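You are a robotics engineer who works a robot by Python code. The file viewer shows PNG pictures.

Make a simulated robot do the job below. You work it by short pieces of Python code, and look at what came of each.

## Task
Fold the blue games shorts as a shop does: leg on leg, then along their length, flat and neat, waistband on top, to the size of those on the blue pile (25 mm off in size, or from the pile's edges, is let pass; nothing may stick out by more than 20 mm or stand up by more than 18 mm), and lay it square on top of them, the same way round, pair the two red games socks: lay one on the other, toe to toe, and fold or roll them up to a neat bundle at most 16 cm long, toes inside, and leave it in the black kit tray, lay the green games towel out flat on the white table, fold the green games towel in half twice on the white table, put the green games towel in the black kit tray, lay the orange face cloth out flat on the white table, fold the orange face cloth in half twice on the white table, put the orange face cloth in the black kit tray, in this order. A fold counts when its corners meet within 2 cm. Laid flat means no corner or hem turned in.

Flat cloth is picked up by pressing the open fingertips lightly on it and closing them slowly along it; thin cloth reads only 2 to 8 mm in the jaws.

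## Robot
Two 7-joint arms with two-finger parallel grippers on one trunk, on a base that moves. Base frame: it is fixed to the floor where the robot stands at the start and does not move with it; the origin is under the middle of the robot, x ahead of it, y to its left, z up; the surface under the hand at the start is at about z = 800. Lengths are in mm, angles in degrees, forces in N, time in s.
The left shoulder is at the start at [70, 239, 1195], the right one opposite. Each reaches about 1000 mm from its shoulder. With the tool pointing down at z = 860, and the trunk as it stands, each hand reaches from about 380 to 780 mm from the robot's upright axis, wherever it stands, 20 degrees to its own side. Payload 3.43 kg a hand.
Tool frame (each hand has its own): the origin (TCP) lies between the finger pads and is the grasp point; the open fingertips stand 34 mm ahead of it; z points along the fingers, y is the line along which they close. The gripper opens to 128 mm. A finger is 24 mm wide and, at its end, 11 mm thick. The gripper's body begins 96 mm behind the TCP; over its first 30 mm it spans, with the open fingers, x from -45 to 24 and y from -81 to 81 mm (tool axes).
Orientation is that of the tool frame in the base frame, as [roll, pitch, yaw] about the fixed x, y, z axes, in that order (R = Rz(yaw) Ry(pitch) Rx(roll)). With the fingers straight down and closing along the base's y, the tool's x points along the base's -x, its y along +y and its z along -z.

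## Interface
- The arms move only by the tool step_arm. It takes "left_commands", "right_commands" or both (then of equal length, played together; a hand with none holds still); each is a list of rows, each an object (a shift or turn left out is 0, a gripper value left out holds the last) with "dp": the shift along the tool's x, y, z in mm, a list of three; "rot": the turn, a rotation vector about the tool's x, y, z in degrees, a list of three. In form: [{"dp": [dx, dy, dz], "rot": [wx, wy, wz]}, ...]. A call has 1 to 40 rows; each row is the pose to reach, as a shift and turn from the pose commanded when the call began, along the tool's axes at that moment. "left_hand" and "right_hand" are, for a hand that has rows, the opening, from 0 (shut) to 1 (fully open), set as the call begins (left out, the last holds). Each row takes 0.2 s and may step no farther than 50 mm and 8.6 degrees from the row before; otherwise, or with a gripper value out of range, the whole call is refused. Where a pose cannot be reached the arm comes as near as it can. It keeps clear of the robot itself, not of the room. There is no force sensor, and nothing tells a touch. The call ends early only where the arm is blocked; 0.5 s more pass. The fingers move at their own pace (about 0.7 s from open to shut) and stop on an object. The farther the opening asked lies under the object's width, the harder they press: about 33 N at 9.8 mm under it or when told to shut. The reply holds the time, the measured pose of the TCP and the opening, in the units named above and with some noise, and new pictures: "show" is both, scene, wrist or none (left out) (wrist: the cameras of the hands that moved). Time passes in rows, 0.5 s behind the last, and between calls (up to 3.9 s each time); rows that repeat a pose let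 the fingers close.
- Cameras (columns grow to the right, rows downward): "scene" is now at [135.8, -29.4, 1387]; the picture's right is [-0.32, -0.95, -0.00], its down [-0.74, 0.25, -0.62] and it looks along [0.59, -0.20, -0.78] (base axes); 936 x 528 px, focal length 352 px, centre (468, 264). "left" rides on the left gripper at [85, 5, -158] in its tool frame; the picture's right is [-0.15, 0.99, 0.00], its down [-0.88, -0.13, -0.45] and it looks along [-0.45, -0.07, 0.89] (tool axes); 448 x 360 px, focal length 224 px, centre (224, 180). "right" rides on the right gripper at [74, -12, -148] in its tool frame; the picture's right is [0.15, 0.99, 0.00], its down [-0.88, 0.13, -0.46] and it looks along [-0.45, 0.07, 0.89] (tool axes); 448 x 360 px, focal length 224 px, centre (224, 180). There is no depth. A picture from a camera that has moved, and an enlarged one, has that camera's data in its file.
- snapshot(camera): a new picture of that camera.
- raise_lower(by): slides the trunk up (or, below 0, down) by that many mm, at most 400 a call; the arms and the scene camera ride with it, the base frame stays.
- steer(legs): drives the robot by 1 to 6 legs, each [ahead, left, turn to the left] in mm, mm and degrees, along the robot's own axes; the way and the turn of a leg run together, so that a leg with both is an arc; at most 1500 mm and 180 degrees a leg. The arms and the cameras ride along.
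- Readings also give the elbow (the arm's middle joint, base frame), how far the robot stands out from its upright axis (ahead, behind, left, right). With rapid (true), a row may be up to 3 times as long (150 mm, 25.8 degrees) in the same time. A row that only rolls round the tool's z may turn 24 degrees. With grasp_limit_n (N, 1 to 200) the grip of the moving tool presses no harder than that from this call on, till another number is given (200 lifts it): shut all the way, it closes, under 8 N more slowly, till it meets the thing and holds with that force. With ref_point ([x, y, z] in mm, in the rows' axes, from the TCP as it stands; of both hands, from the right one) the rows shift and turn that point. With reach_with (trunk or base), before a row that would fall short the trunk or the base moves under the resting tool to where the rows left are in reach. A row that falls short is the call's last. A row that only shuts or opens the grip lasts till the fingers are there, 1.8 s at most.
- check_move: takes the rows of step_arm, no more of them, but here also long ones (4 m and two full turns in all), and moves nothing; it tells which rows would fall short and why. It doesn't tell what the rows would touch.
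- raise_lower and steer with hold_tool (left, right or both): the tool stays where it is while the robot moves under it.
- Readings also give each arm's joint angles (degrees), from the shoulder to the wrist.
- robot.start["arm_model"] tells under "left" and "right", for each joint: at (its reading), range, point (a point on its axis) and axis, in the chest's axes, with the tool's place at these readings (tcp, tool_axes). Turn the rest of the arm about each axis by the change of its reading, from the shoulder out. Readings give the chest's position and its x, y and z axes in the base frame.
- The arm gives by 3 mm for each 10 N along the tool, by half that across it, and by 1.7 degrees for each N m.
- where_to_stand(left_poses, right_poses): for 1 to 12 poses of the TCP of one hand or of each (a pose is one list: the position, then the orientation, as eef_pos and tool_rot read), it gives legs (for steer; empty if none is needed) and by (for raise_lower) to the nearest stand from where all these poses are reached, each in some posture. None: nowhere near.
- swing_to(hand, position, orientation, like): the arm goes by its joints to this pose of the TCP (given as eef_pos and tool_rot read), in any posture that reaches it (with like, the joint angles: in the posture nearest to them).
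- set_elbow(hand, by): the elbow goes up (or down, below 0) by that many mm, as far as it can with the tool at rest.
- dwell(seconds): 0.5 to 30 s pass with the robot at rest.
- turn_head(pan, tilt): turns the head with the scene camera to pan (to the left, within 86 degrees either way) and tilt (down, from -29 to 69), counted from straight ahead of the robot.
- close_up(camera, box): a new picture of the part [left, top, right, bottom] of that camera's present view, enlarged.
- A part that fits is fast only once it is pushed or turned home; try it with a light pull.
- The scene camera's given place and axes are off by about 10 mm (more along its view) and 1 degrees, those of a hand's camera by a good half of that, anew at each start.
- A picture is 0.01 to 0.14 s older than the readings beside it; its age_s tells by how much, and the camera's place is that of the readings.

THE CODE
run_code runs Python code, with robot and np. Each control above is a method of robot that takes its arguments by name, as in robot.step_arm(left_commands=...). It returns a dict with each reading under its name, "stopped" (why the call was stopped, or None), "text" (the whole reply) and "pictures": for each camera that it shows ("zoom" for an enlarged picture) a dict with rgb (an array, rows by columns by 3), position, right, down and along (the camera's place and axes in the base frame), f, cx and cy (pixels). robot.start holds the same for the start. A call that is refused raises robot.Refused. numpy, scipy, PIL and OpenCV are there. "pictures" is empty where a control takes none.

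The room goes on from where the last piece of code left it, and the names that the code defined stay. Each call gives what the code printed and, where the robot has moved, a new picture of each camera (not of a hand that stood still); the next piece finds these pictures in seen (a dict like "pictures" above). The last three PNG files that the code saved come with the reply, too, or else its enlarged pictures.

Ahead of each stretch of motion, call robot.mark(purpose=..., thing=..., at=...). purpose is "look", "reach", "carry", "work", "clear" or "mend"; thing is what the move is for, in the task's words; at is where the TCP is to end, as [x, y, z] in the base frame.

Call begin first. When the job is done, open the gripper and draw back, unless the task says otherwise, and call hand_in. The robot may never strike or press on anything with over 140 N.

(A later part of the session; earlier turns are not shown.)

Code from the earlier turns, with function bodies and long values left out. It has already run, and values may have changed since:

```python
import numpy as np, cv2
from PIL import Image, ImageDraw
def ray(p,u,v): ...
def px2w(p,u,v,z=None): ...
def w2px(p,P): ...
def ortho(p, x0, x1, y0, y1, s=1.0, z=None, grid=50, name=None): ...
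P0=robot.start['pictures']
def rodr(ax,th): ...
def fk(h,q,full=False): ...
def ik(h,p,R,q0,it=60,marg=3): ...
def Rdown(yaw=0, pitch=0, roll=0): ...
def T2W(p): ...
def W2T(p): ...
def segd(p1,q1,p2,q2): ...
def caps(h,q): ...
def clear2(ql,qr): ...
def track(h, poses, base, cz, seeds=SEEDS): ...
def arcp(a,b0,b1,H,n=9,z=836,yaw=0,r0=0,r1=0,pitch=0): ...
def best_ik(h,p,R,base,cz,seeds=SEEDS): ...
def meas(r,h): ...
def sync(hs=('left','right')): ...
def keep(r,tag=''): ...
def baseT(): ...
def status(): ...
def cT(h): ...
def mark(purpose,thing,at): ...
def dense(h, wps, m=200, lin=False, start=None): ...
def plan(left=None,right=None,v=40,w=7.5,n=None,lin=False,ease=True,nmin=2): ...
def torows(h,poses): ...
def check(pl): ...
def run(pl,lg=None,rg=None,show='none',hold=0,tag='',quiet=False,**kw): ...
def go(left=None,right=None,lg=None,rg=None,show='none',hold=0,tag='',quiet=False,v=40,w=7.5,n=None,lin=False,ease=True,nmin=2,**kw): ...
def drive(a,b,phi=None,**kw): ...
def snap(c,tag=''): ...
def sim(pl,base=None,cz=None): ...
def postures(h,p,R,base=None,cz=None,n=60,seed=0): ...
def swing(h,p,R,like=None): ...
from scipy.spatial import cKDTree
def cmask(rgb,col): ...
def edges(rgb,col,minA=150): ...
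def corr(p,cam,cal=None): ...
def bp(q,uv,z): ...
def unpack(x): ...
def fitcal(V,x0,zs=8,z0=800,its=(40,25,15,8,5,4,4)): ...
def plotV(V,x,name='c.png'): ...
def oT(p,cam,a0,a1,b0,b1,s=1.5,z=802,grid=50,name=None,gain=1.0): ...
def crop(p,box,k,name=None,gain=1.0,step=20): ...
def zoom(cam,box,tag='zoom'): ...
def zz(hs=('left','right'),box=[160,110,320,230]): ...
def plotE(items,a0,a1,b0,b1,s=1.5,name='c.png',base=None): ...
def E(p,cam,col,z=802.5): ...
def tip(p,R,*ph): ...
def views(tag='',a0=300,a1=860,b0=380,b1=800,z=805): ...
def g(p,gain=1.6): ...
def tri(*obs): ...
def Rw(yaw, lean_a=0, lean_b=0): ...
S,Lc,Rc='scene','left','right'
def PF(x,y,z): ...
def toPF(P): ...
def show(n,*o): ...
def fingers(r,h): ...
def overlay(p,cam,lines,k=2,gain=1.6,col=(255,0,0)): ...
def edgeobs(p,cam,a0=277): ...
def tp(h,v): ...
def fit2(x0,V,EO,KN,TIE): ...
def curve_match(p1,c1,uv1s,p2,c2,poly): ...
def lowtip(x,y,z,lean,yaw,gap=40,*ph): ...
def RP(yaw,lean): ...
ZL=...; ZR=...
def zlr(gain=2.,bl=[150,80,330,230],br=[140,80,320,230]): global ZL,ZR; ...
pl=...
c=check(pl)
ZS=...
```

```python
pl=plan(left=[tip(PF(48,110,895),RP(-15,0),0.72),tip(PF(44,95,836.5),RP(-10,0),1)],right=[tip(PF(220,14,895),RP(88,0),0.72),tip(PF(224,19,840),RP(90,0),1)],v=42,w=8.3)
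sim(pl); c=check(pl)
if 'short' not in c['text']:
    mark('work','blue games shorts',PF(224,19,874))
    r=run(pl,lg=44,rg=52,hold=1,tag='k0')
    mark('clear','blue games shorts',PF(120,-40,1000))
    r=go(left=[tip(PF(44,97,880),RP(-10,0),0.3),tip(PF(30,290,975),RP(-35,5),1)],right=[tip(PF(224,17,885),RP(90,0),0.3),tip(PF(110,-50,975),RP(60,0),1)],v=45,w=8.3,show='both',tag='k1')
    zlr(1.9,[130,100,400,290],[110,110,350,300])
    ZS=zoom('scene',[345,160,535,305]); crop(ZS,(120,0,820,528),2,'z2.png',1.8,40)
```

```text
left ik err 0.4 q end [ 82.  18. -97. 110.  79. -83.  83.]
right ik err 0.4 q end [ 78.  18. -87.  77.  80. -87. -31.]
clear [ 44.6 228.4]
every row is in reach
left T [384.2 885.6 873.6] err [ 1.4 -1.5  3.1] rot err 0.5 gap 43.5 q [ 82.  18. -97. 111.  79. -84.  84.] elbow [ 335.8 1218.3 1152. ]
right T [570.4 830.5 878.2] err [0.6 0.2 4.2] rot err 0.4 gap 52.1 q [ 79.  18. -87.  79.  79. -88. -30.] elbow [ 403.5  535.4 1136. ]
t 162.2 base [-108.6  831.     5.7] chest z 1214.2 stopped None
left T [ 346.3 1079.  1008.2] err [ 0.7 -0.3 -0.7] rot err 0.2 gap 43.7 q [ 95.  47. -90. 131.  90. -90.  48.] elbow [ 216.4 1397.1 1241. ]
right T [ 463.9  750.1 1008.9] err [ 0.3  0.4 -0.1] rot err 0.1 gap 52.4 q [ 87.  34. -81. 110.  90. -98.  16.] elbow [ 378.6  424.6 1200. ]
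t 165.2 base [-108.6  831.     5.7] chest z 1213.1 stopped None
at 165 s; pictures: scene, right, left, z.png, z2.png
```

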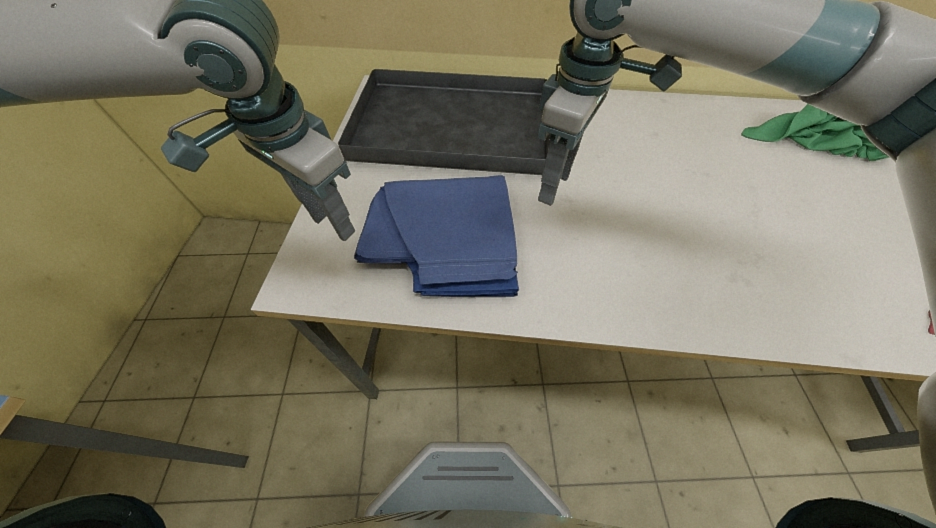

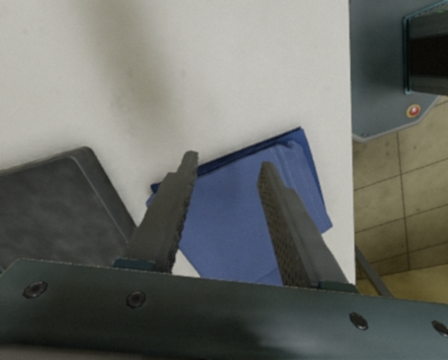

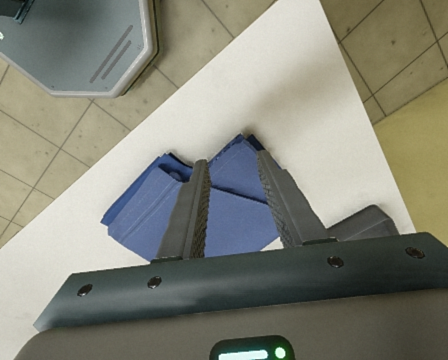

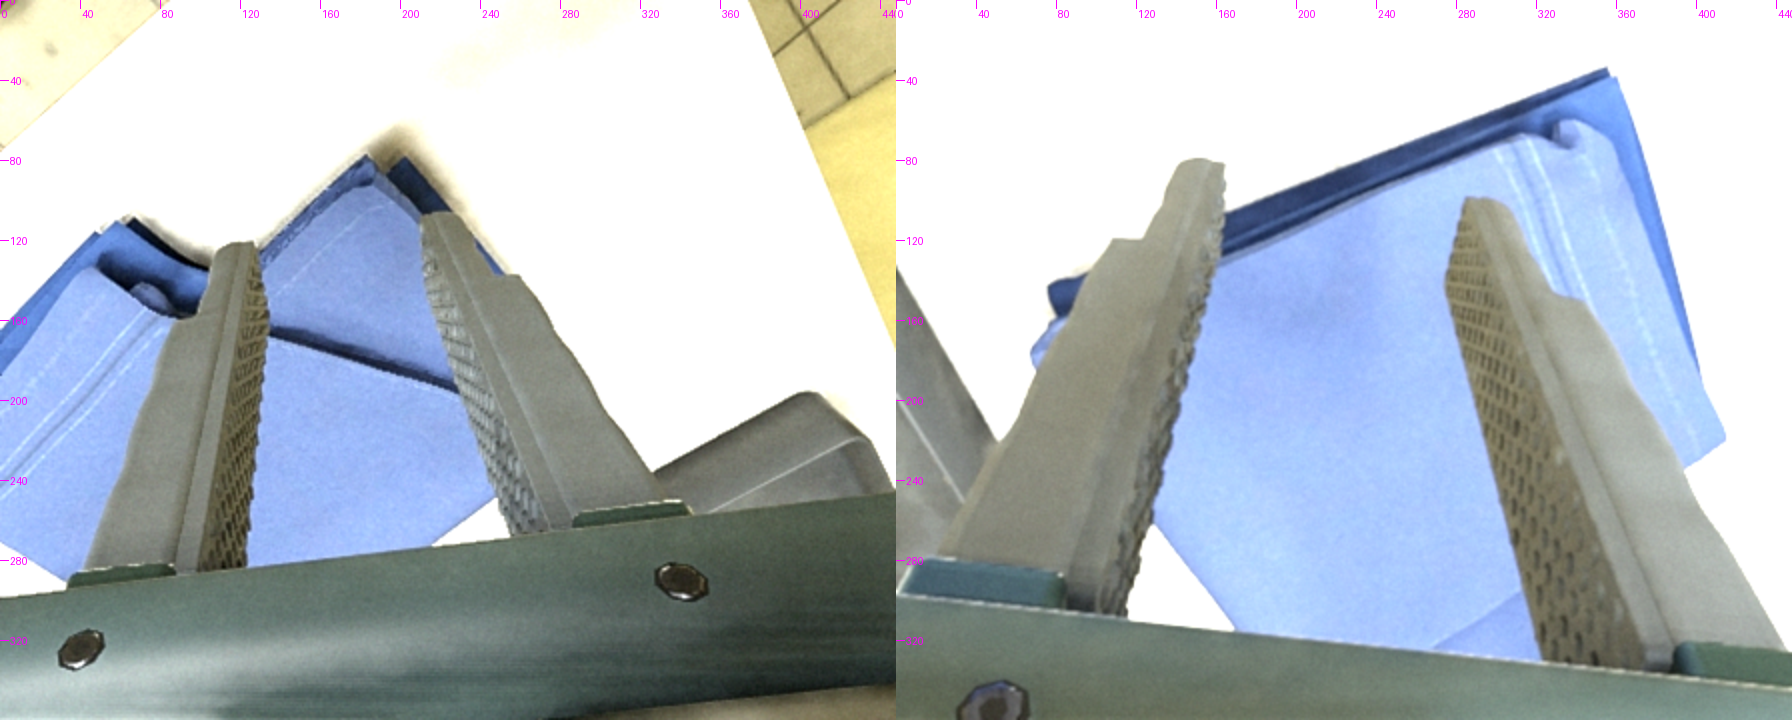

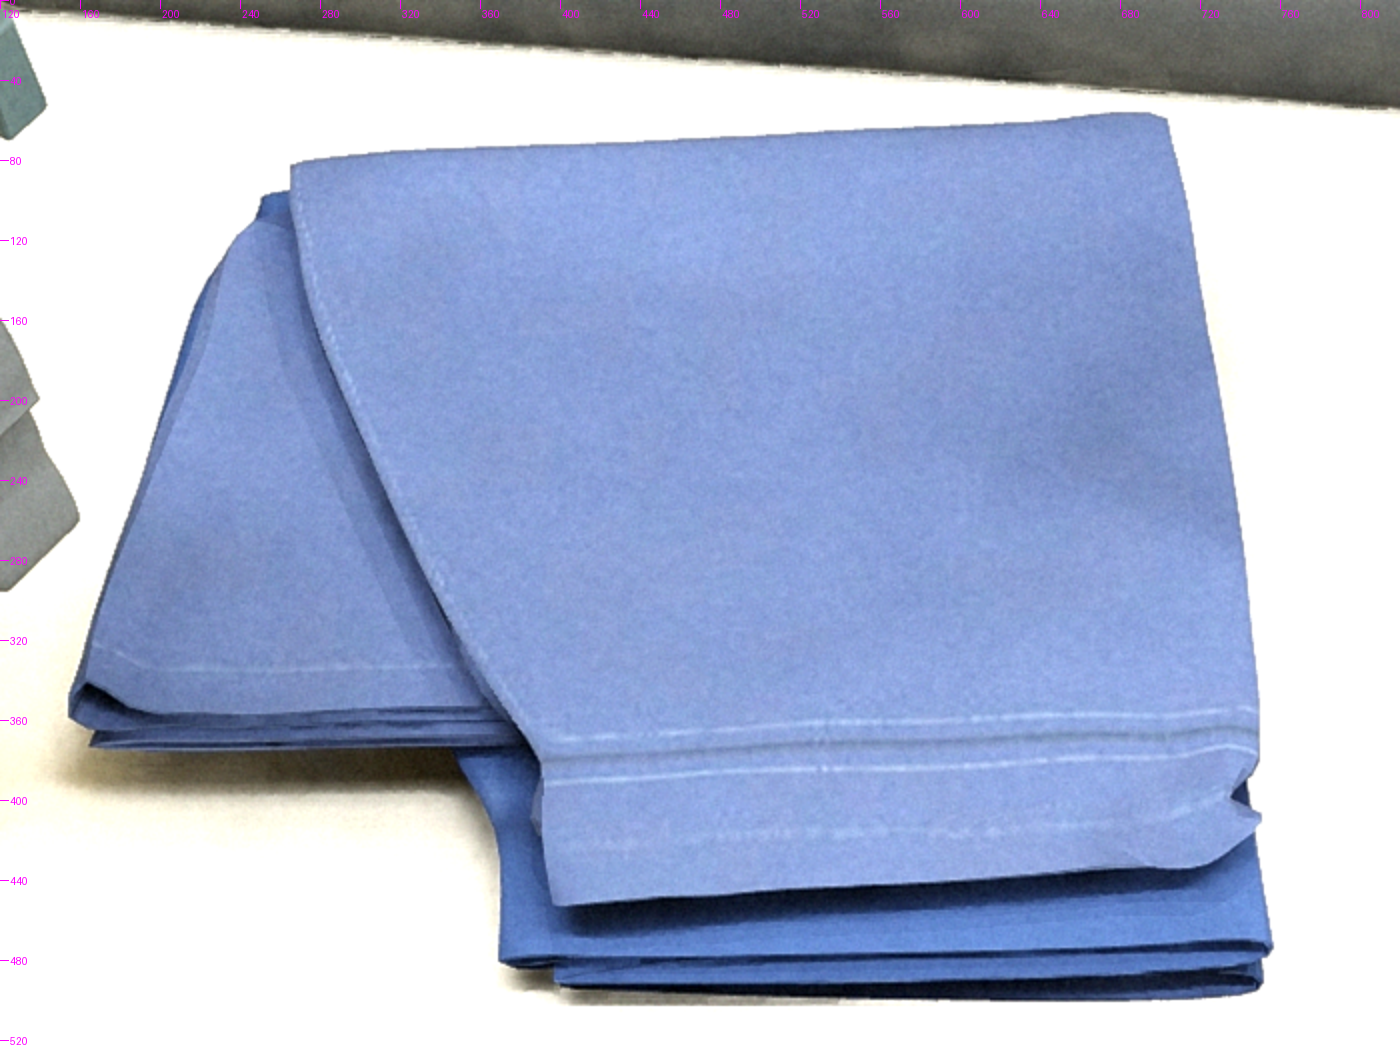

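```python
show('waist L',(ZS,S,(397,452)),(ZR,Rc,(414,219)),(ZL,Lc,(46,133)))
show('far R',(ZS,S,(702,60)),(ZR,Rc,(68,178)))
show('seam R',(ZS,S,(748,365)),(ZR,Rc,(308,69)))
print('seam'); curve_match(ZR,Rc,[(320,90),(330,115),(338,140)],ZS,S,[(391,380),(430,379),(470,375),(520,372),(600,370),(700,368),(747,365)])
zlr(2.6,[150,150,210,198],[270,130,320,170])
Image.fromarray(g(zoom('scene',[405,252,445,292]),2.2)).save('z2.png')
```

```text
waist L [  4.5 173.1] z 844.8 res 1.5
far R [269.8  12.1] z 854.7 res 0.7
seam R [55.7 -2. ] z 846.7 res 1.3
seam
(320, 90) [51.6 14.1] z 852.5 res 0.1
(330, 115) [49.7 36.5] z 853.7 res 0.2
(338, 140) [49.3 61.3] z 852.9 res 0.1
at 165 s; pictures: z.png, z2.png
```

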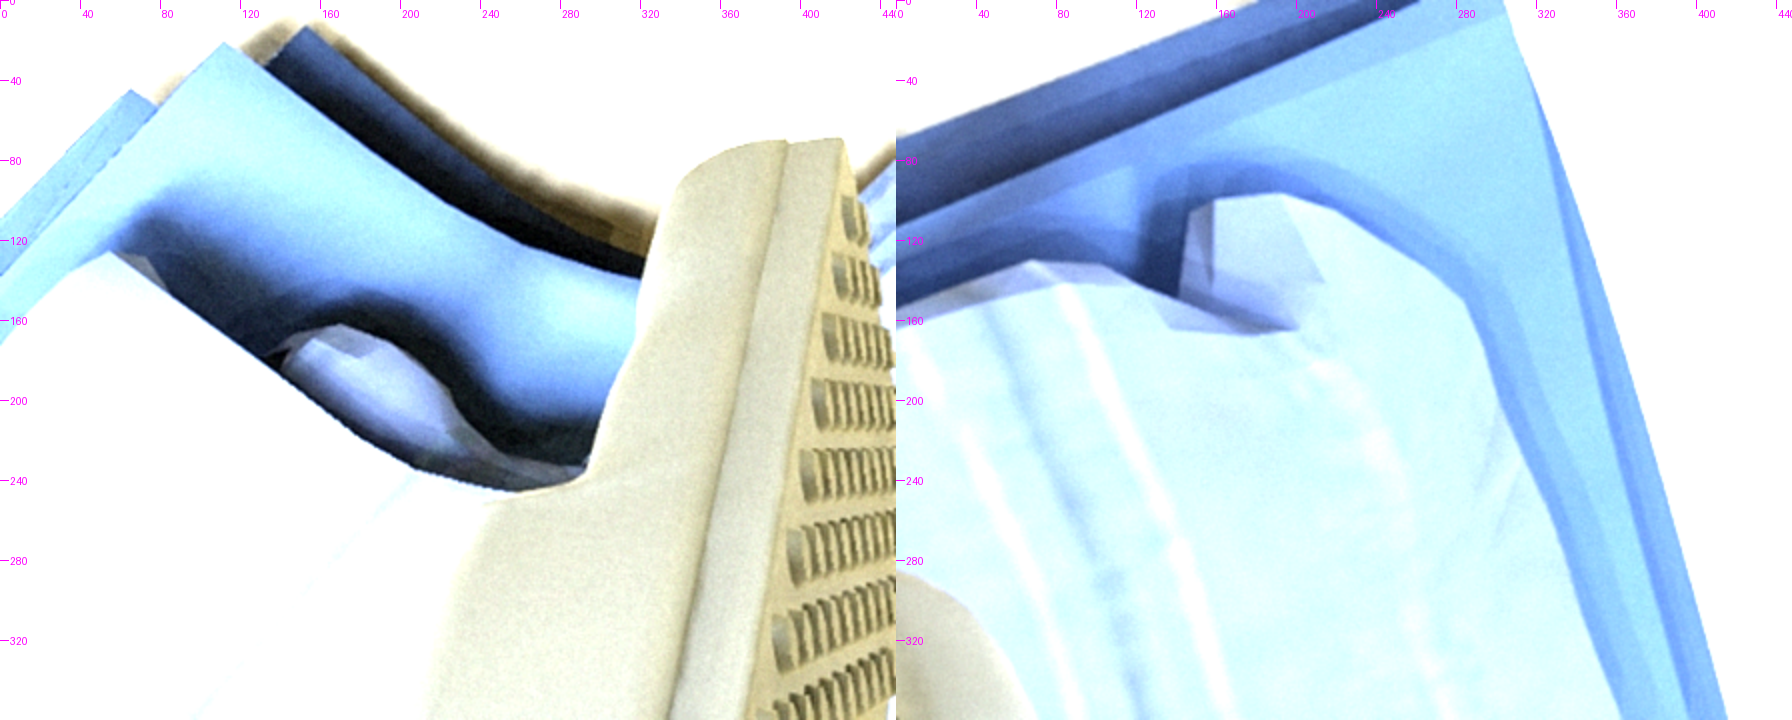

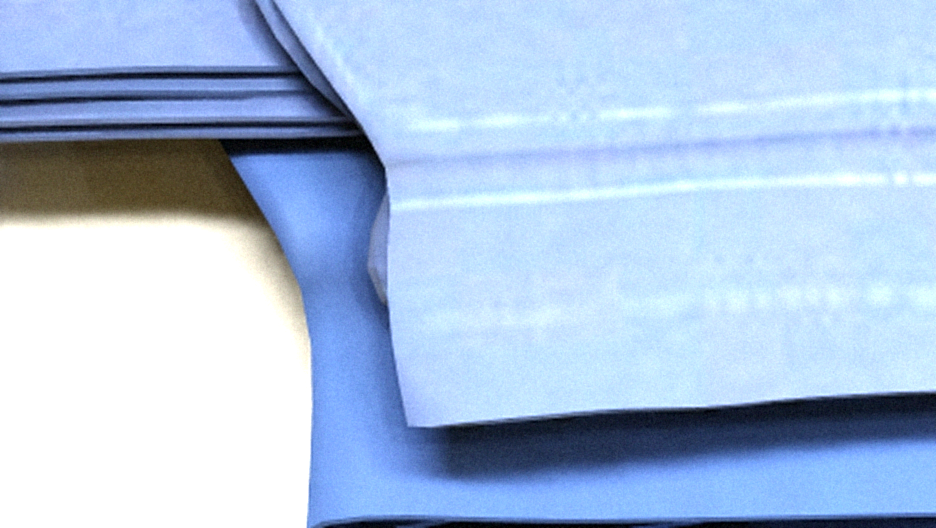

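```python
TRAY=zoom('scene',[325,55,565,190])
mark('reach','red games socks',[480,-170,1000])
r=drive(-70,-170,0)
SC3=r['pictures']['scene']
oT(SC3,'scene',260,1100,-560,250,s=1.2,z=803,gain=1.3,name='o.png')
for uv in ([345,146],[549,160],[549,80],[372,70]): pass
```

```text
left T [ 407.6   21.8 1007.7] err [0. 0. 0.] rot err 0.0 gap 43.7 q [ 95.  47. -90. 131.  90. -90.  49.] elbow [ 315.   351.3 1241. ]
right T [ 488.  -318.  1009.1] err [0. 0. 0.] rot err 0.0 gap 52.4 q [ 87.  34. -81. 110.  90. -98.  16.] elbow [ 366.2 -632.6 1200. ]
t 170.6 base [ -75.5 -178.6   -0.7] chest z 1213.1 stopped None
at 171 s; pictures: scene, right, left, o.png
```

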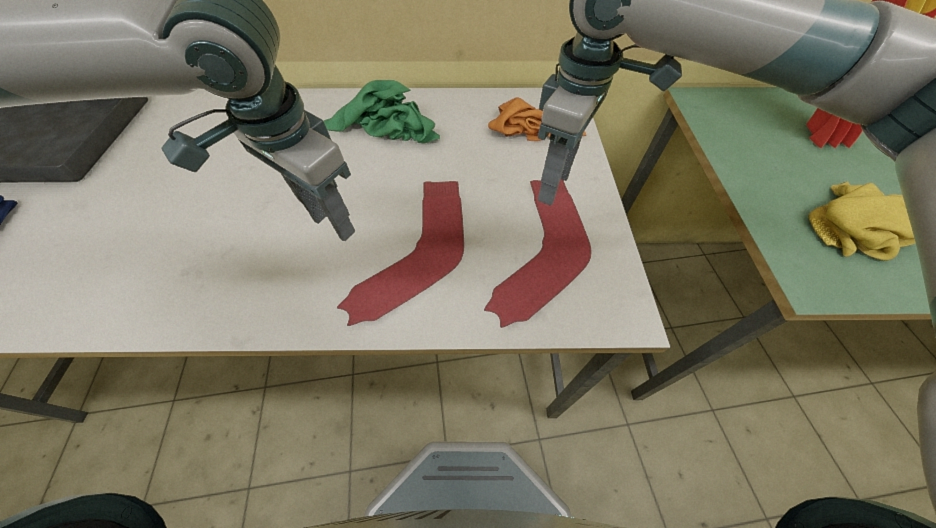

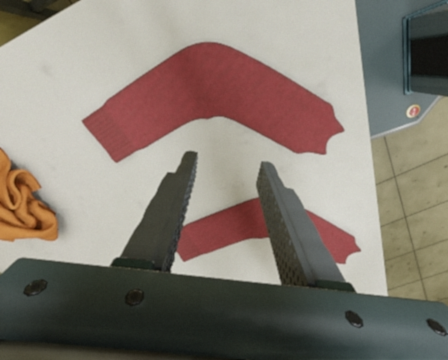

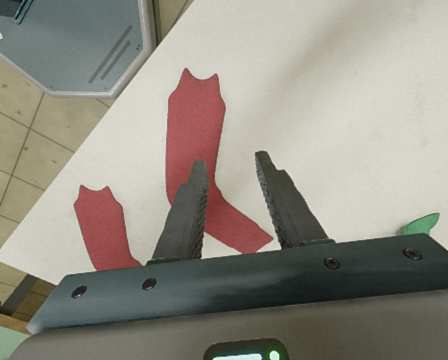

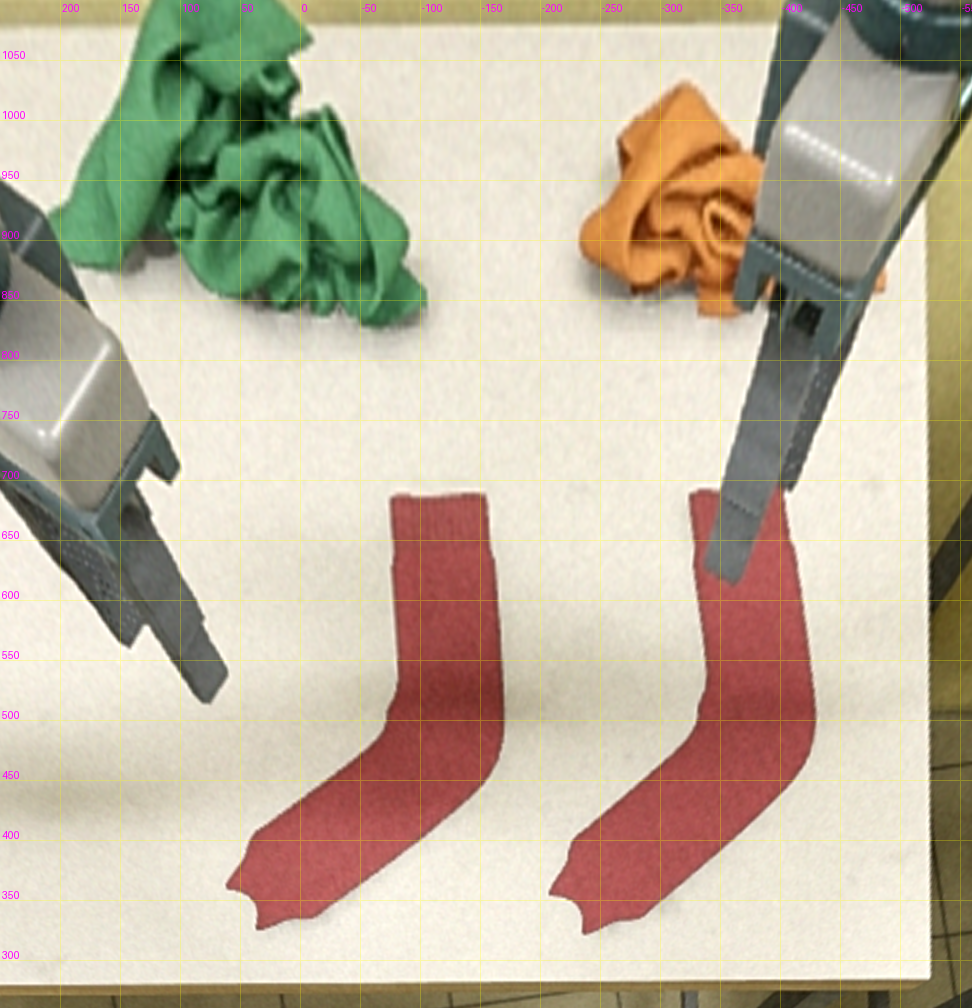

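```python
e=np.vstack([E(SC3,'scene','red',803),E(P0['scene'],'scene','red',803),E(seen['right'],'right','red',803)])[:,:2]
e=e[(e[:,0]<720)&(e[:,1]>-450)]
side=e[:,1]>np.interp(e[:,0],[300,450,520,720],[-90,-220,-250,-250])
SA,SB=e[side],e[~side]
def icp(Bp,Ap,th,t):
    tr=cKDTree(Ap)
    for k in range(60):
        R=np.array([[np.cos(th),-np.sin(th)],[np.sin(th),np.cos(th)]]); X=Bp@R.T+t; d,j=tr.query(X); m=d<max(4,np.percentile(d,85))
        b,a=Bp[m],Ap[j[m]]; H=(b-b.mean(0)).T@(a-a.mean(0)); th=np.arctan2(H[0,1]-H[1,0],H[0,0]+H[1,1])
        R=np.array([[np.cos(th),-np.sin(th)],[np.sin(th),np.cos(th)]]); t=a.mean(0)-R@b.mean(0)
    return th,t,R,d.mean()
thS,tS,RS,dm=icp(SB,SA,0,np.array([0,260.])); print(np.degrees(thS),tS,dm)
gT=np.array([369.,-253.]); gC=np.array([654.,-367.]); print(RS@gT+tS,RS@gC+tS)
plotE([(SA,(0,0,0)),(SB,(255,0,0)),(SB@RS.T+tS,(0,160,0)),([gT,gC,RS@gT+tS,RS@gC+tS],(0,0,255))],280,720,-460,100,s=2);
yT=-46.0   # left: closing along the foot, camera to the near left
yC=93.5
print(Rdown(yT)[:,1],Rdown(yT)[:,0],Rdown(yC)[:,1])
```

```text
-3.921159713352936 [ 20.7 293.2] 0.5555615634459682
[371.5  15.5] [ 648.  -117.7]
[0.7 0.7 0. ] [-0.7  0.7  0. ] [-1.  -0.1  0. ]
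at 171 s; pictures: c.png
```

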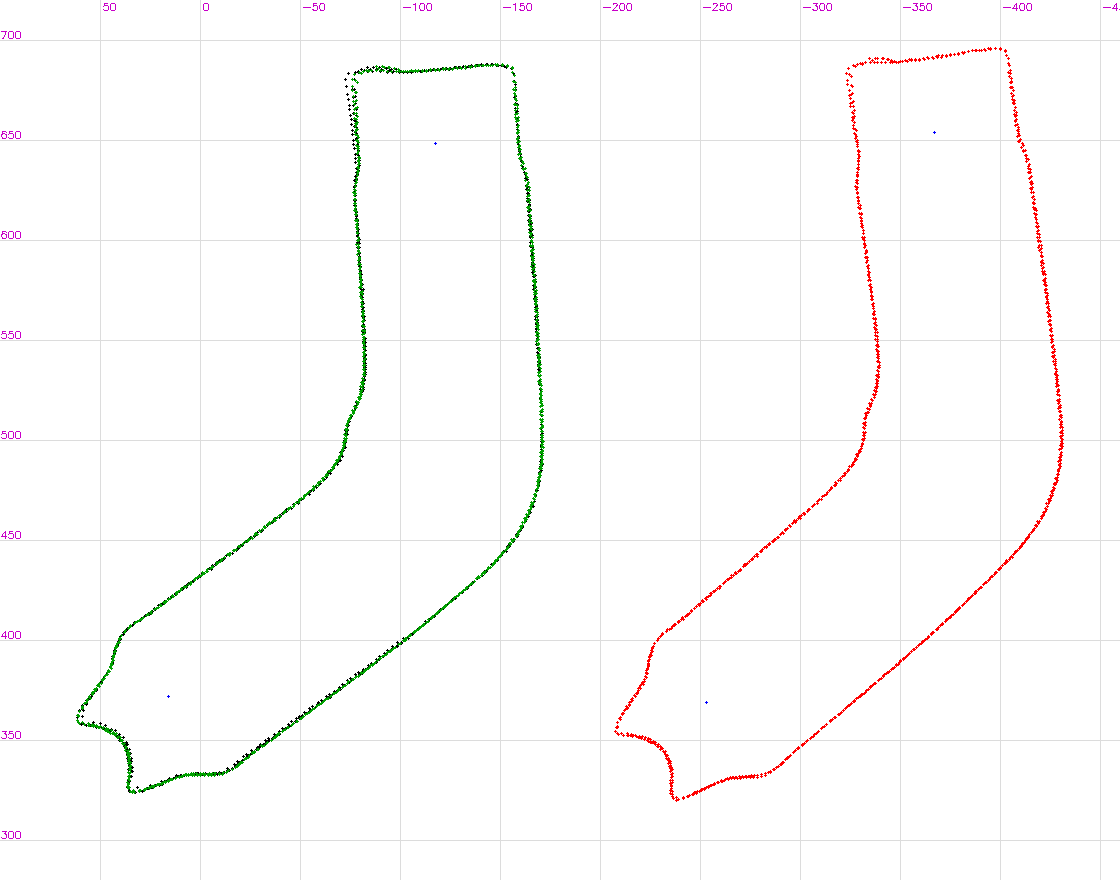

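```python
def v3(xy,z): return np.r_[xy[0],xy[1],z]
gT=np.array([373.,-257.5]); dT=np.array([0.654,-0.756]); yT=41.; dC=np.array([-0.996,-0.087]); yC=95.
pl=plan(left=[tip(v3(gT,850),Rdown(yT),0.8),tip(v3(gT,801),Rdown(yT),1)],right=[tip(v3(gC,850),Rdown(yC),0.8),tip(v3(gC,801),Rdown(yC),1)],v=42,w=8.3)
print(len(pl['left'])); sim(pl); c=check(pl)
if 'short' not in c['text']:
    mark('reach','red games socks',v3(gT,835))
    r=run(pl,lg=38,rg=38,show='both',tag='so0')
    zlr(1.3,[150,90,320,230],[150,90,320,230])
```

```text
16
left ik err 0.5 q end [ 77.   7. -99. 106.  75. -84. 143.]
right ik err 0.4 q end [ 76.  23. -87.  64.  80. -83. -54.]
clear [111.6 181.2]
every row is in reach
left T [ 373.  -259.1  836. ] err [ 0.  -1.6  1. ] rot err 0.2 gap 37.8 q [ 78.   6. -99. 108.  75. -84. 145.] elbow [ 417.6   72.9 1118. ]
right T [ 654.3 -369.   837.5] err [ 0.3 -2.   2.5] rot err 0.3 gap 38.3 q [ 76.  25. -86.  69.  79. -84. -52.] elbow [ 384.  -574.3 1119. ]
t 174.2 base [ -75.5 -178.6   -0.7] chest z 1213.3 stopped None
at 174 s; pictures: scene, right, left, z.png
```

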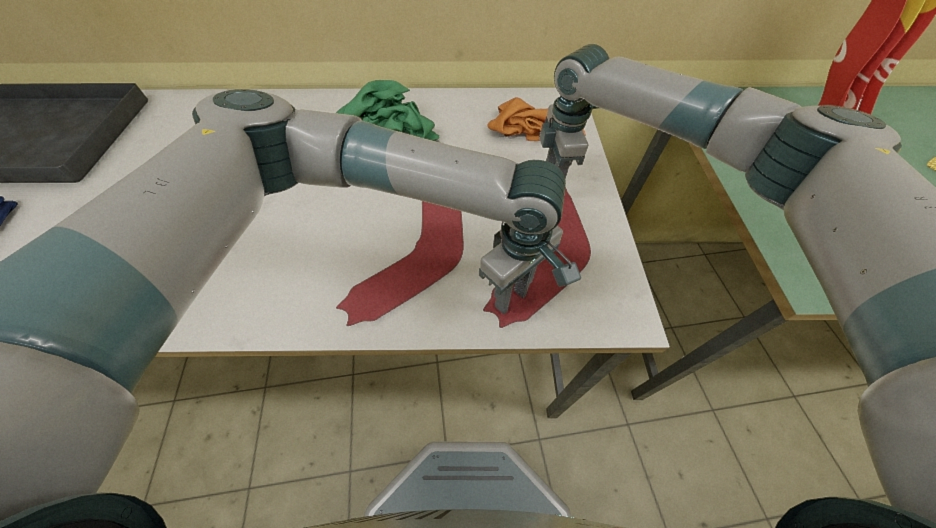

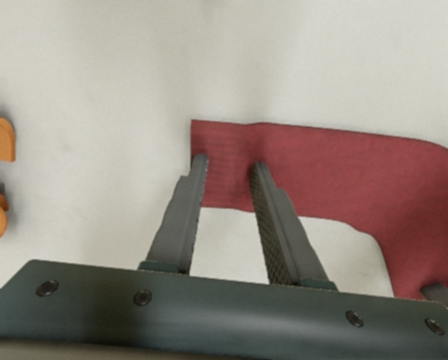

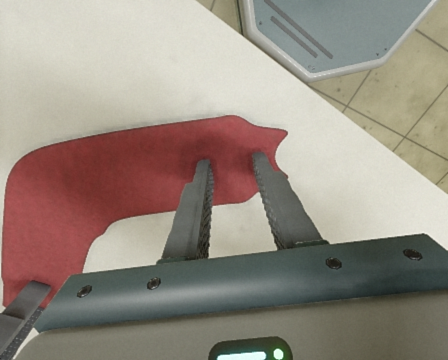

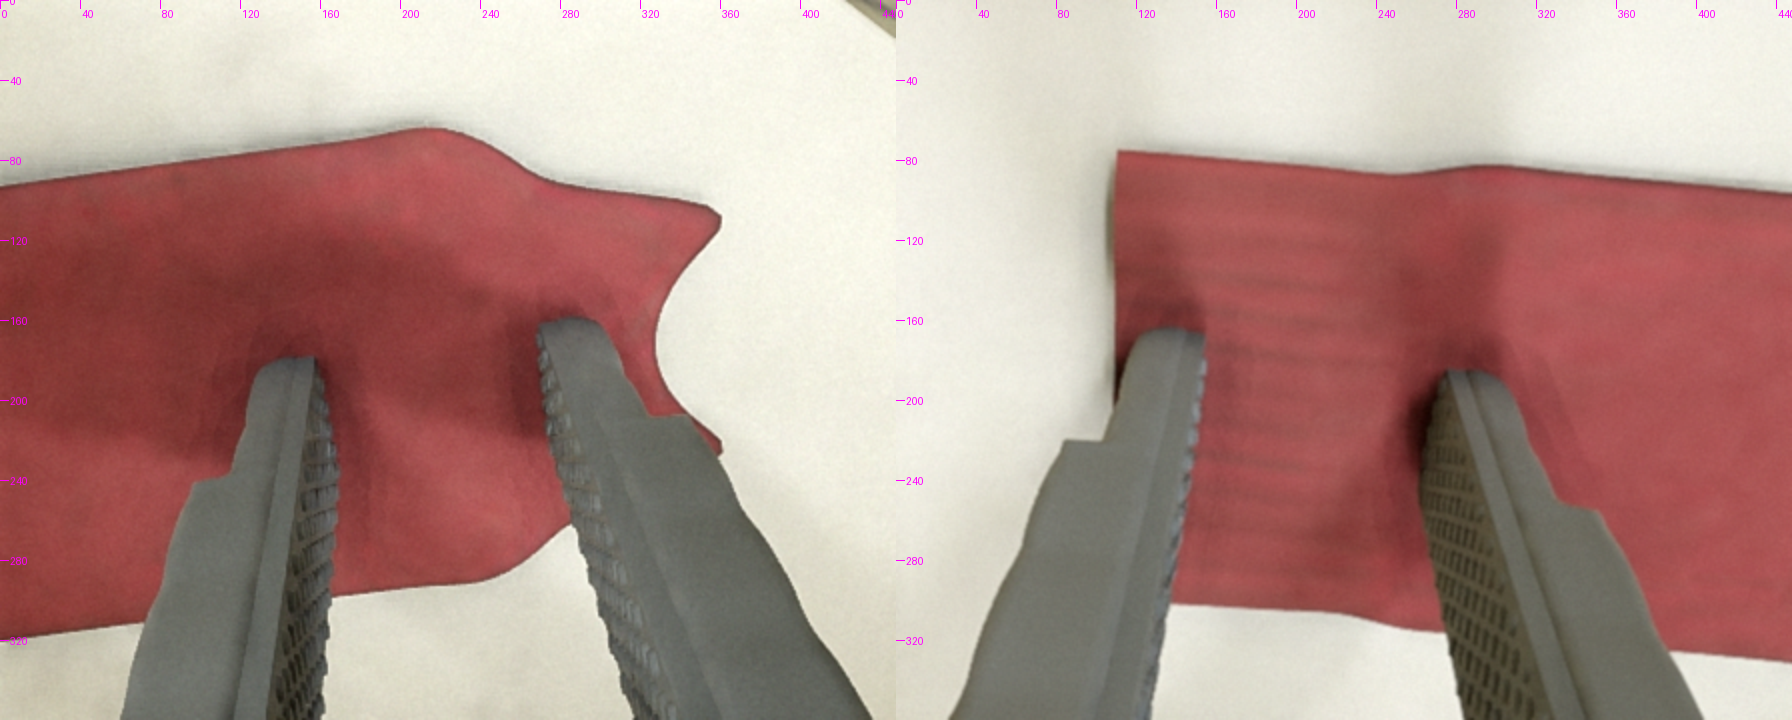

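```python
gT2=gT+16*dT; gC2=gC+16*dC
mark('work','red games socks',v3(gT2,835))
r=go(left=[tip(v3(gT+4*dT,799.8),Rdown(yT),0.2),tip(v3(gT2,799.8),Rdown(yT),1)],right=[tip(v3(gC+4*dC,801),Rdown(yC),0.2),tip(v3(gC2,801),Rdown(yC),1)],n=4,ease=False,lin=True,lg=0,rg=0,grasp_limit_n=7,show='both',tag='so1')
zlr(1.3,[150,90,320,230],[150,90,320,230])
```

```text
left T [ 383.9 -271.   835.8] err [ 0.5 -1.5  2. ] rot err 0.2 gap 12.7 q [ 78.   5. -99. 105.  76. -84. 143.] elbow [ 417.7   63.  1117. ]
right T [ 638.5 -370.1  837.4] err [ 0.4 -1.8  2.4] rot err 0.5 gap 14.3 q [ 76.  27. -87.  74.  79. -83. -49.] elbow [ 378.4 -588.8 1121. ]
t 175.9 base [ -75.6 -178.7   -0.7] chest z 1213.0 stopped None
at 176 s; pictures: scene, right, left, z.png
```

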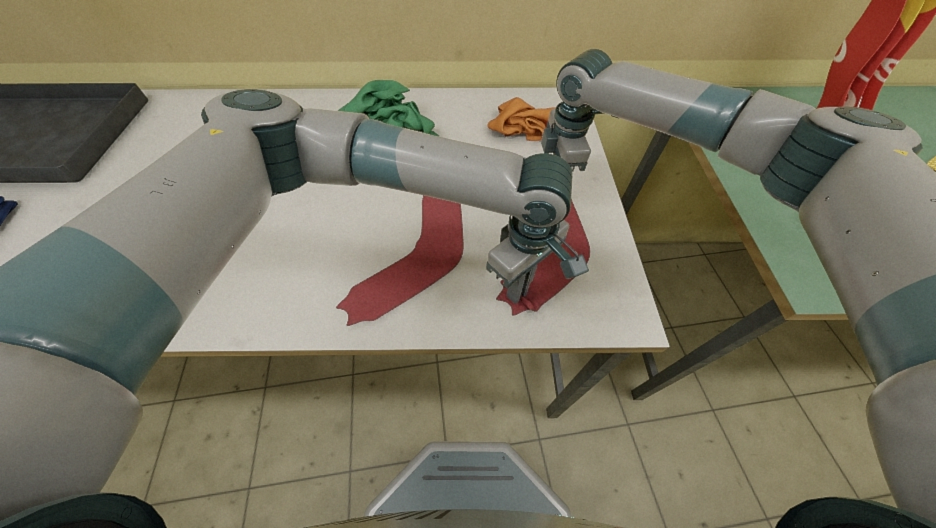

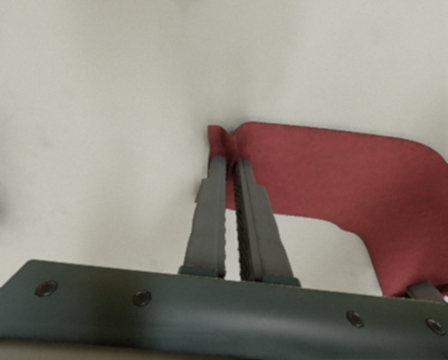

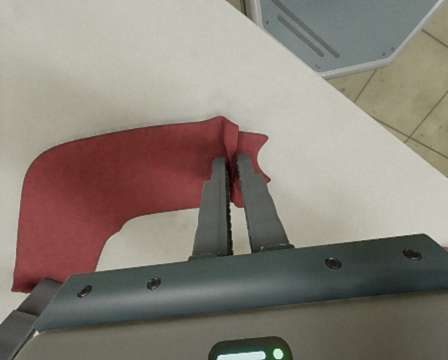

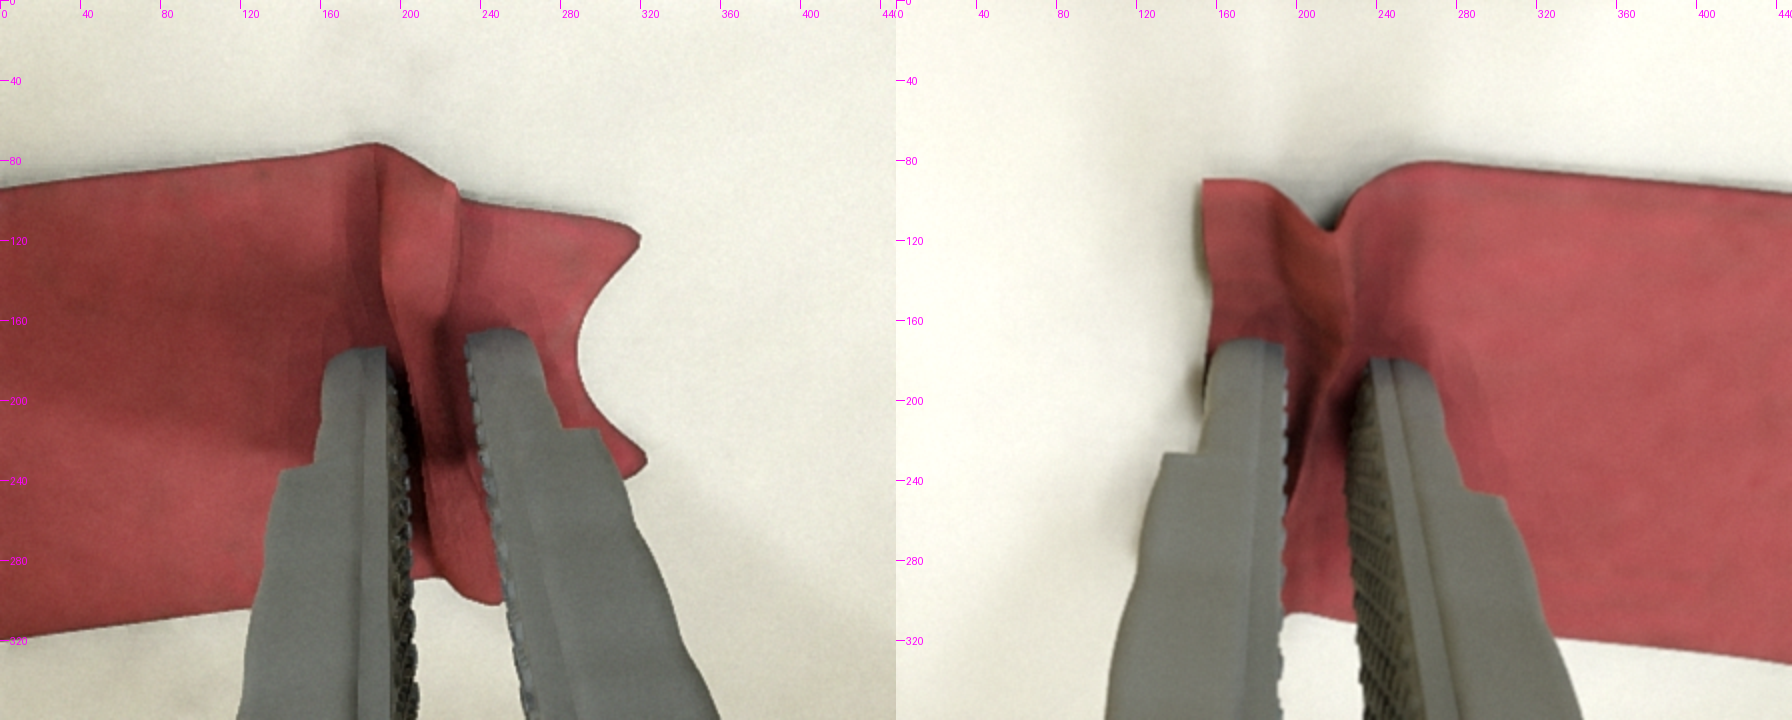

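```python
TA=RS@gT2+tS; CA=RS@gC2+tS; ch=(CA-TA)/np.linalg.norm(CA-TA); nO=np.array([ch[1],-ch[0]]); print(TA,CA,nO)
dth=np.degrees(thS)
pl=plan(left=[tip(v3(gT2,801),Rdown(yT),0.15),tip(v3(gT2+[0,15],870),Rdown(yT),0.5),tip(v3(TA+95*nO,920),Rdown(yT+dth),1)],right=[tip(v3(gC2,802),Rdown(yC),0.15),tip(v3(gC2+[0,15],870),Rdown(yC),0.5),tip(v3(CA+95*nO,920),Rdown(yC+dth),1)],v=32)
c=check(pl)
if 'short' not in c['text']:
    mark('carry','red games socks',v3(TA+95*nO,954))
    r=run(pl,lg=0,rg=0,grasp_limit_n=12,show='both',tag='so2')
    Image.fromarray(g(zoom('scene',[320,130,620,340]),1.2)).save('z2.png')
```

```text
[384.8  -2. ] [ 632.1 -118. ] [-0.4 -0.9]
every row is in reach
left T [345.1 -89.2 953.8] err [ 0.6 -1.1 -0.2] rot err 0.3 gap 3.5 q [ 87.  30. -91. 133.  87. -90. 141.] elbow [ 387.   244.3 1194. ]
right T [ 592.  -204.8  953.8] err [ 0.3 -0.8 -0.2] rot err 0.1 gap 4.9 q [ 85.  14. -85.  81.  84. -93. -26.] elbow [ 416.  -496.4 1178. ]
t 180.5 base [ -75.6 -178.7   -0.7] chest z 1212.4 stopped None
at 181 s; pictures: scene, right, left, z2.png
```

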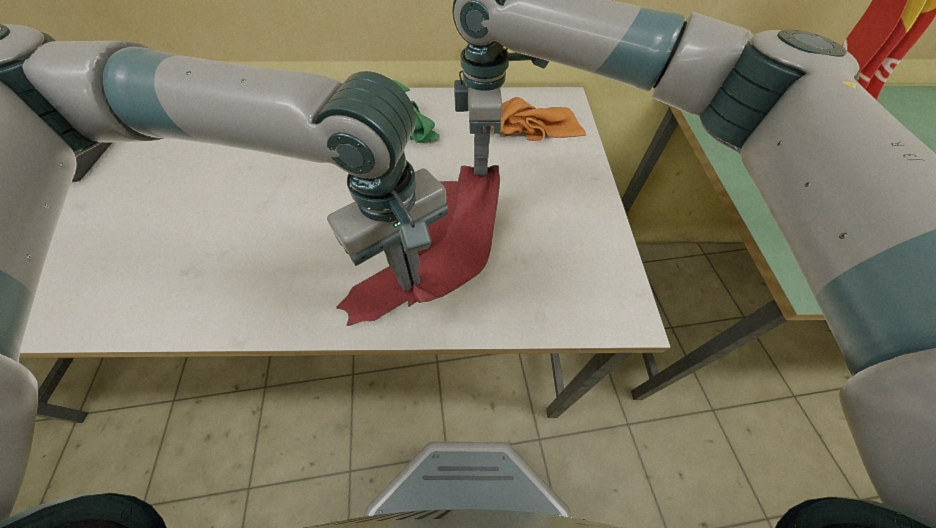

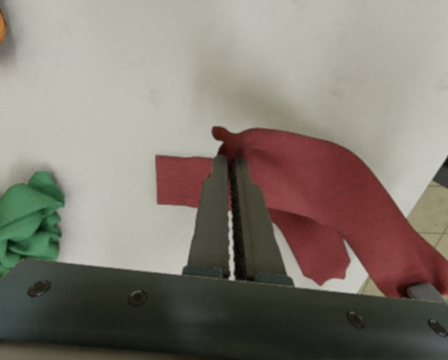

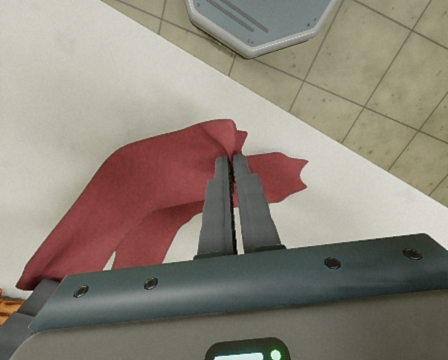

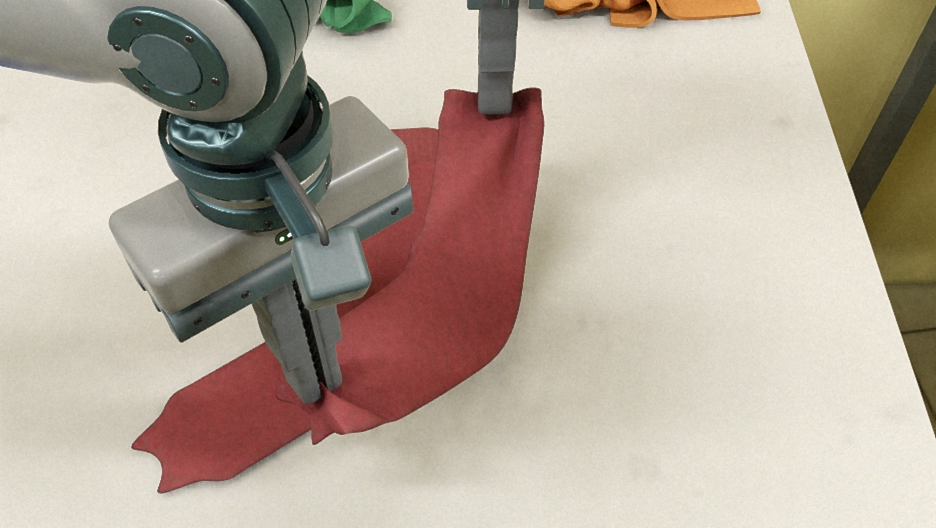

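```python
pl=plan(left=[tip(v3(TA+35*nO,880),Rdown(yT+dth),0.42),tip(v3(TA+4*nO,836),Rdown(yT+dth),0.76),tip(v3(TA,806),Rdown(yT+dth),1)],right=[tip(v3(CA+35*nO,880),Rdown(yC+dth),0.42),tip(v3(CA+4*nO,838),Rdown(yC+dth),0.76),tip(v3(CA,809),Rdown(yC+dth),1)],v=20)
mark('carry','red games socks',v3(TA,840))
r=run(pl,show='both',tag='so3')
zlr(1.3,[20,60,330,290],[140,70,448,300])
im=oT(r['pictures']['scene'],'scene',280,720,-250,120,s=2,z=804,gain=1.2); plotE([(SA,(0,255,255))],280,720,-250,120,s=2,base=im,name='o.png');
```

```text
left T [385.3  -2.2 840. ] err [ 0.5 -0.1 -0. ] rot err 0.2 gap 3.5 q [ 77.  43. -98. 127.  72. -83. 124.] elbow [ 327.4  326.1 1132. ]
right T [ 632.2 -118.4  843.3] err [ 0.2 -0.3  0.3] rot err 0.2 gap 4.9 q [ 77.  -2. -87.  54.  77. -85. -35.] elbow [ 412.1 -377.6 1120. ]
t 183.8 base [ -75.5 -178.6   -0.7] chest z 1213.7 stopped None
at 184 s; pictures: scene, right, left, z.png, o.png
```

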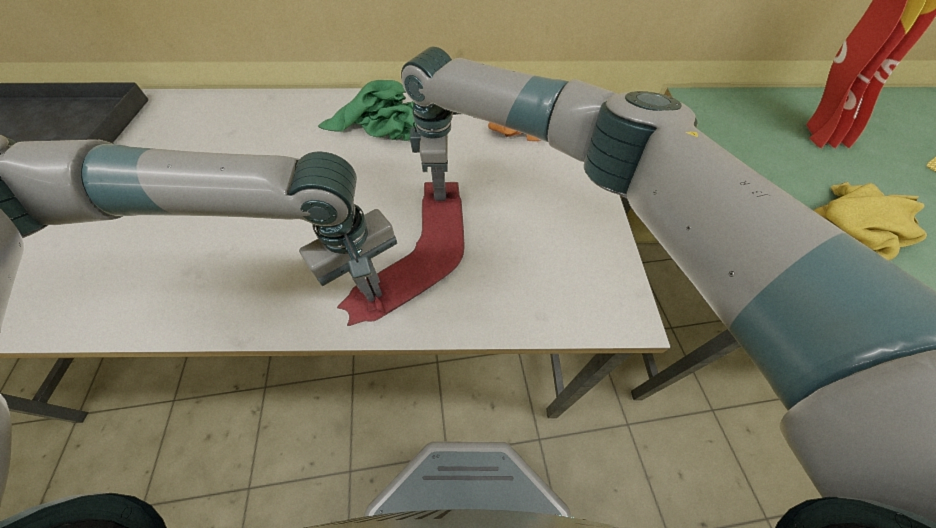

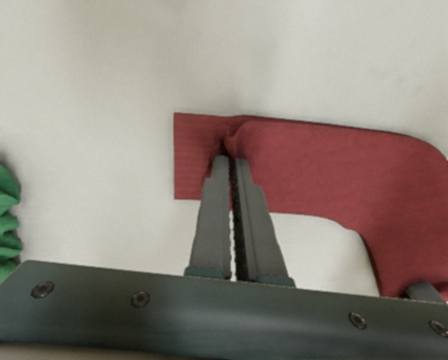

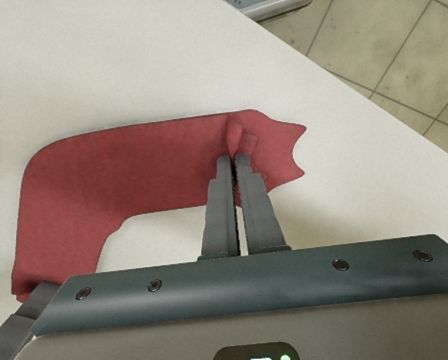

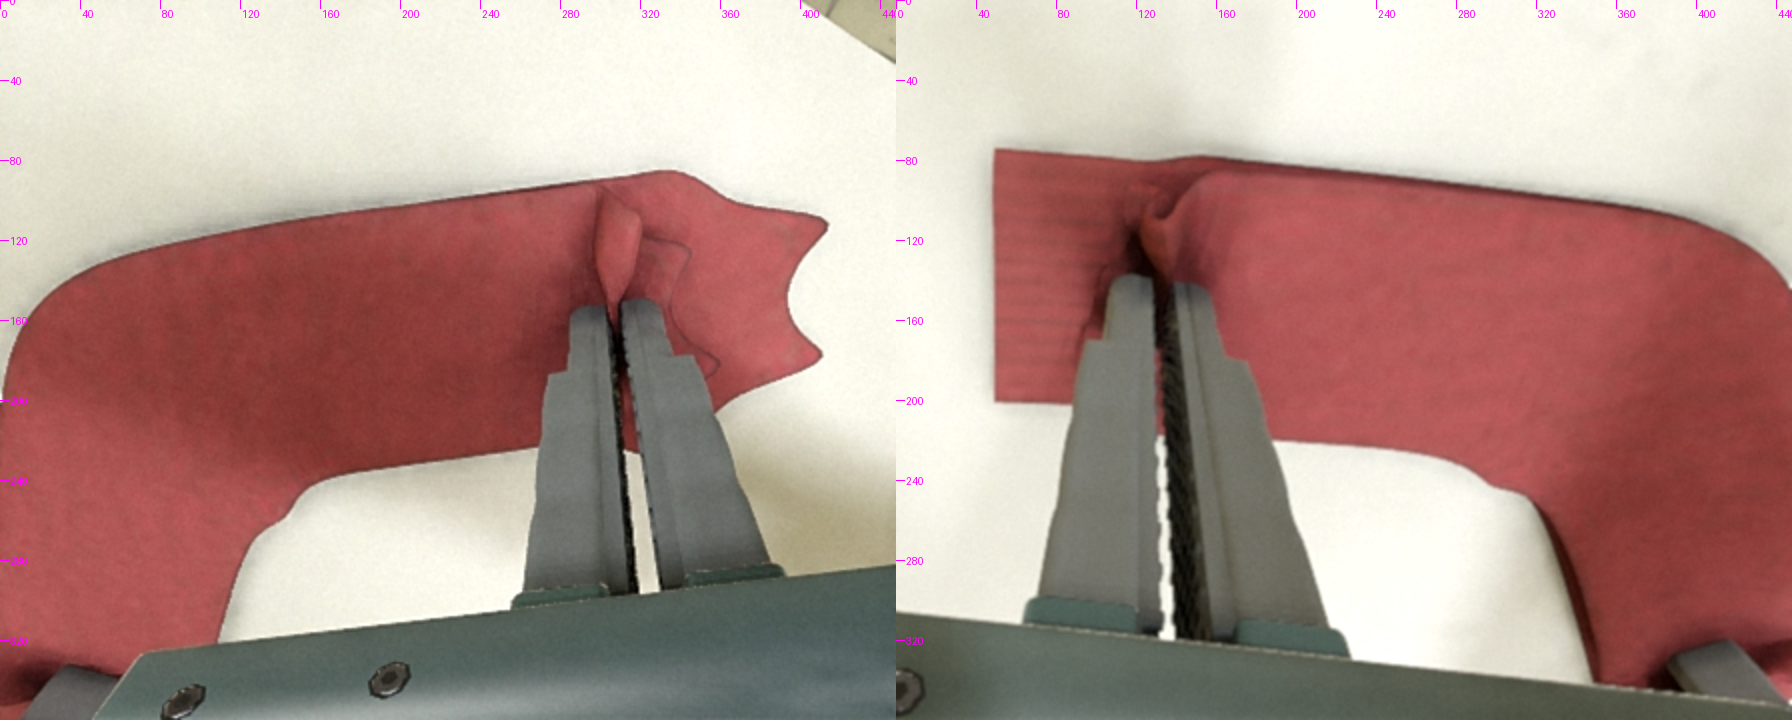

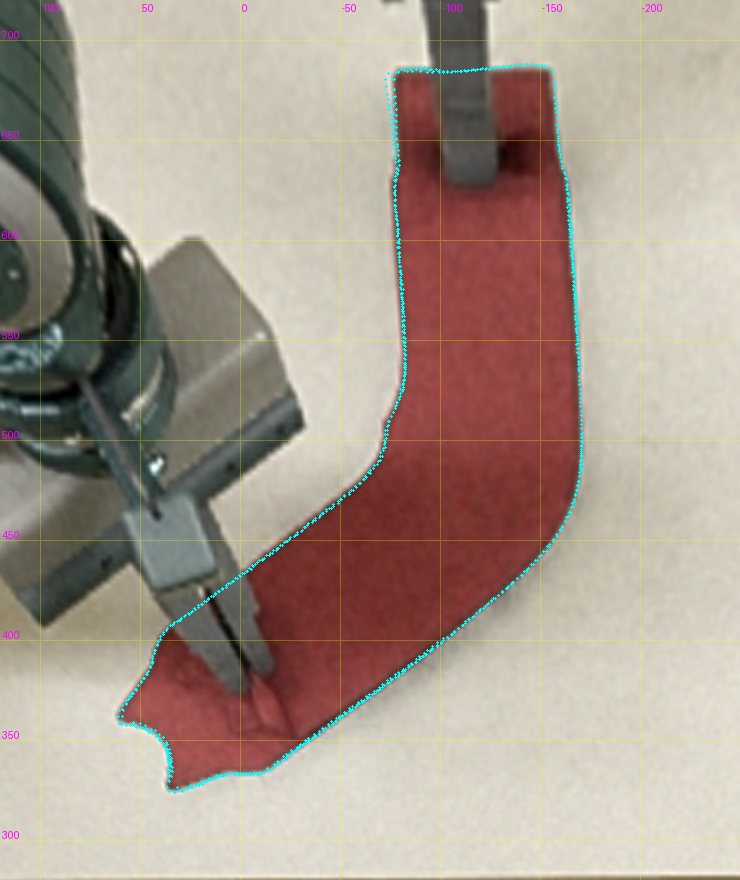

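```python
dTA=RS@dT; dCA=RS@dC; yTA=yT+dth; yCA=yC+dth
mark('clear','red games socks',v3(TA-16*dTA,860))
r=go(left=[tip(v3(TA-10*dTA,805.5),Rdown(yTA),0.3),tip(v3(TA-17*dTA,805.5),Rdown(yTA),0.6),tip(v3(TA-19*dTA,826),Rdown(yTA),1)],right=[tip(v3(CA-10*dCA,808.5),Rdown(yCA),0.3),tip(v3(CA-17*dCA,808.5),Rdown(yCA),0.6),tip(v3(CA-19*dCA,828),Rdown(yCA),1)],n=5,ease=False,lin=True,lg=38,rg=38,show='both',tag='so4')
zlr(1.3,[150,80,330,230],[140,80,320,230])
```

```text
left T [373.6  12.9 860. ] err [ 0.2 -0.3 -0. ] rot err 0.1 gap 37.5 q [ 79.  46. -98. 130.  73. -83. 124.] elbow [ 317.8  342.6 1148. ]
right T [ 651.5 -118.4  861.4] err [ 0.5 -0.7 -0.6] rot err 0.2 gap 37.8 q [ 78.  -4. -86.  48.  78. -86. -40.] elbow [ 412.8 -362.  1132. ]
t 185.3 base [ -75.6 -178.7   -0.7] chest z 1213.9 stopped None
at 185 s; pictures: scene, right, left, z.png
```

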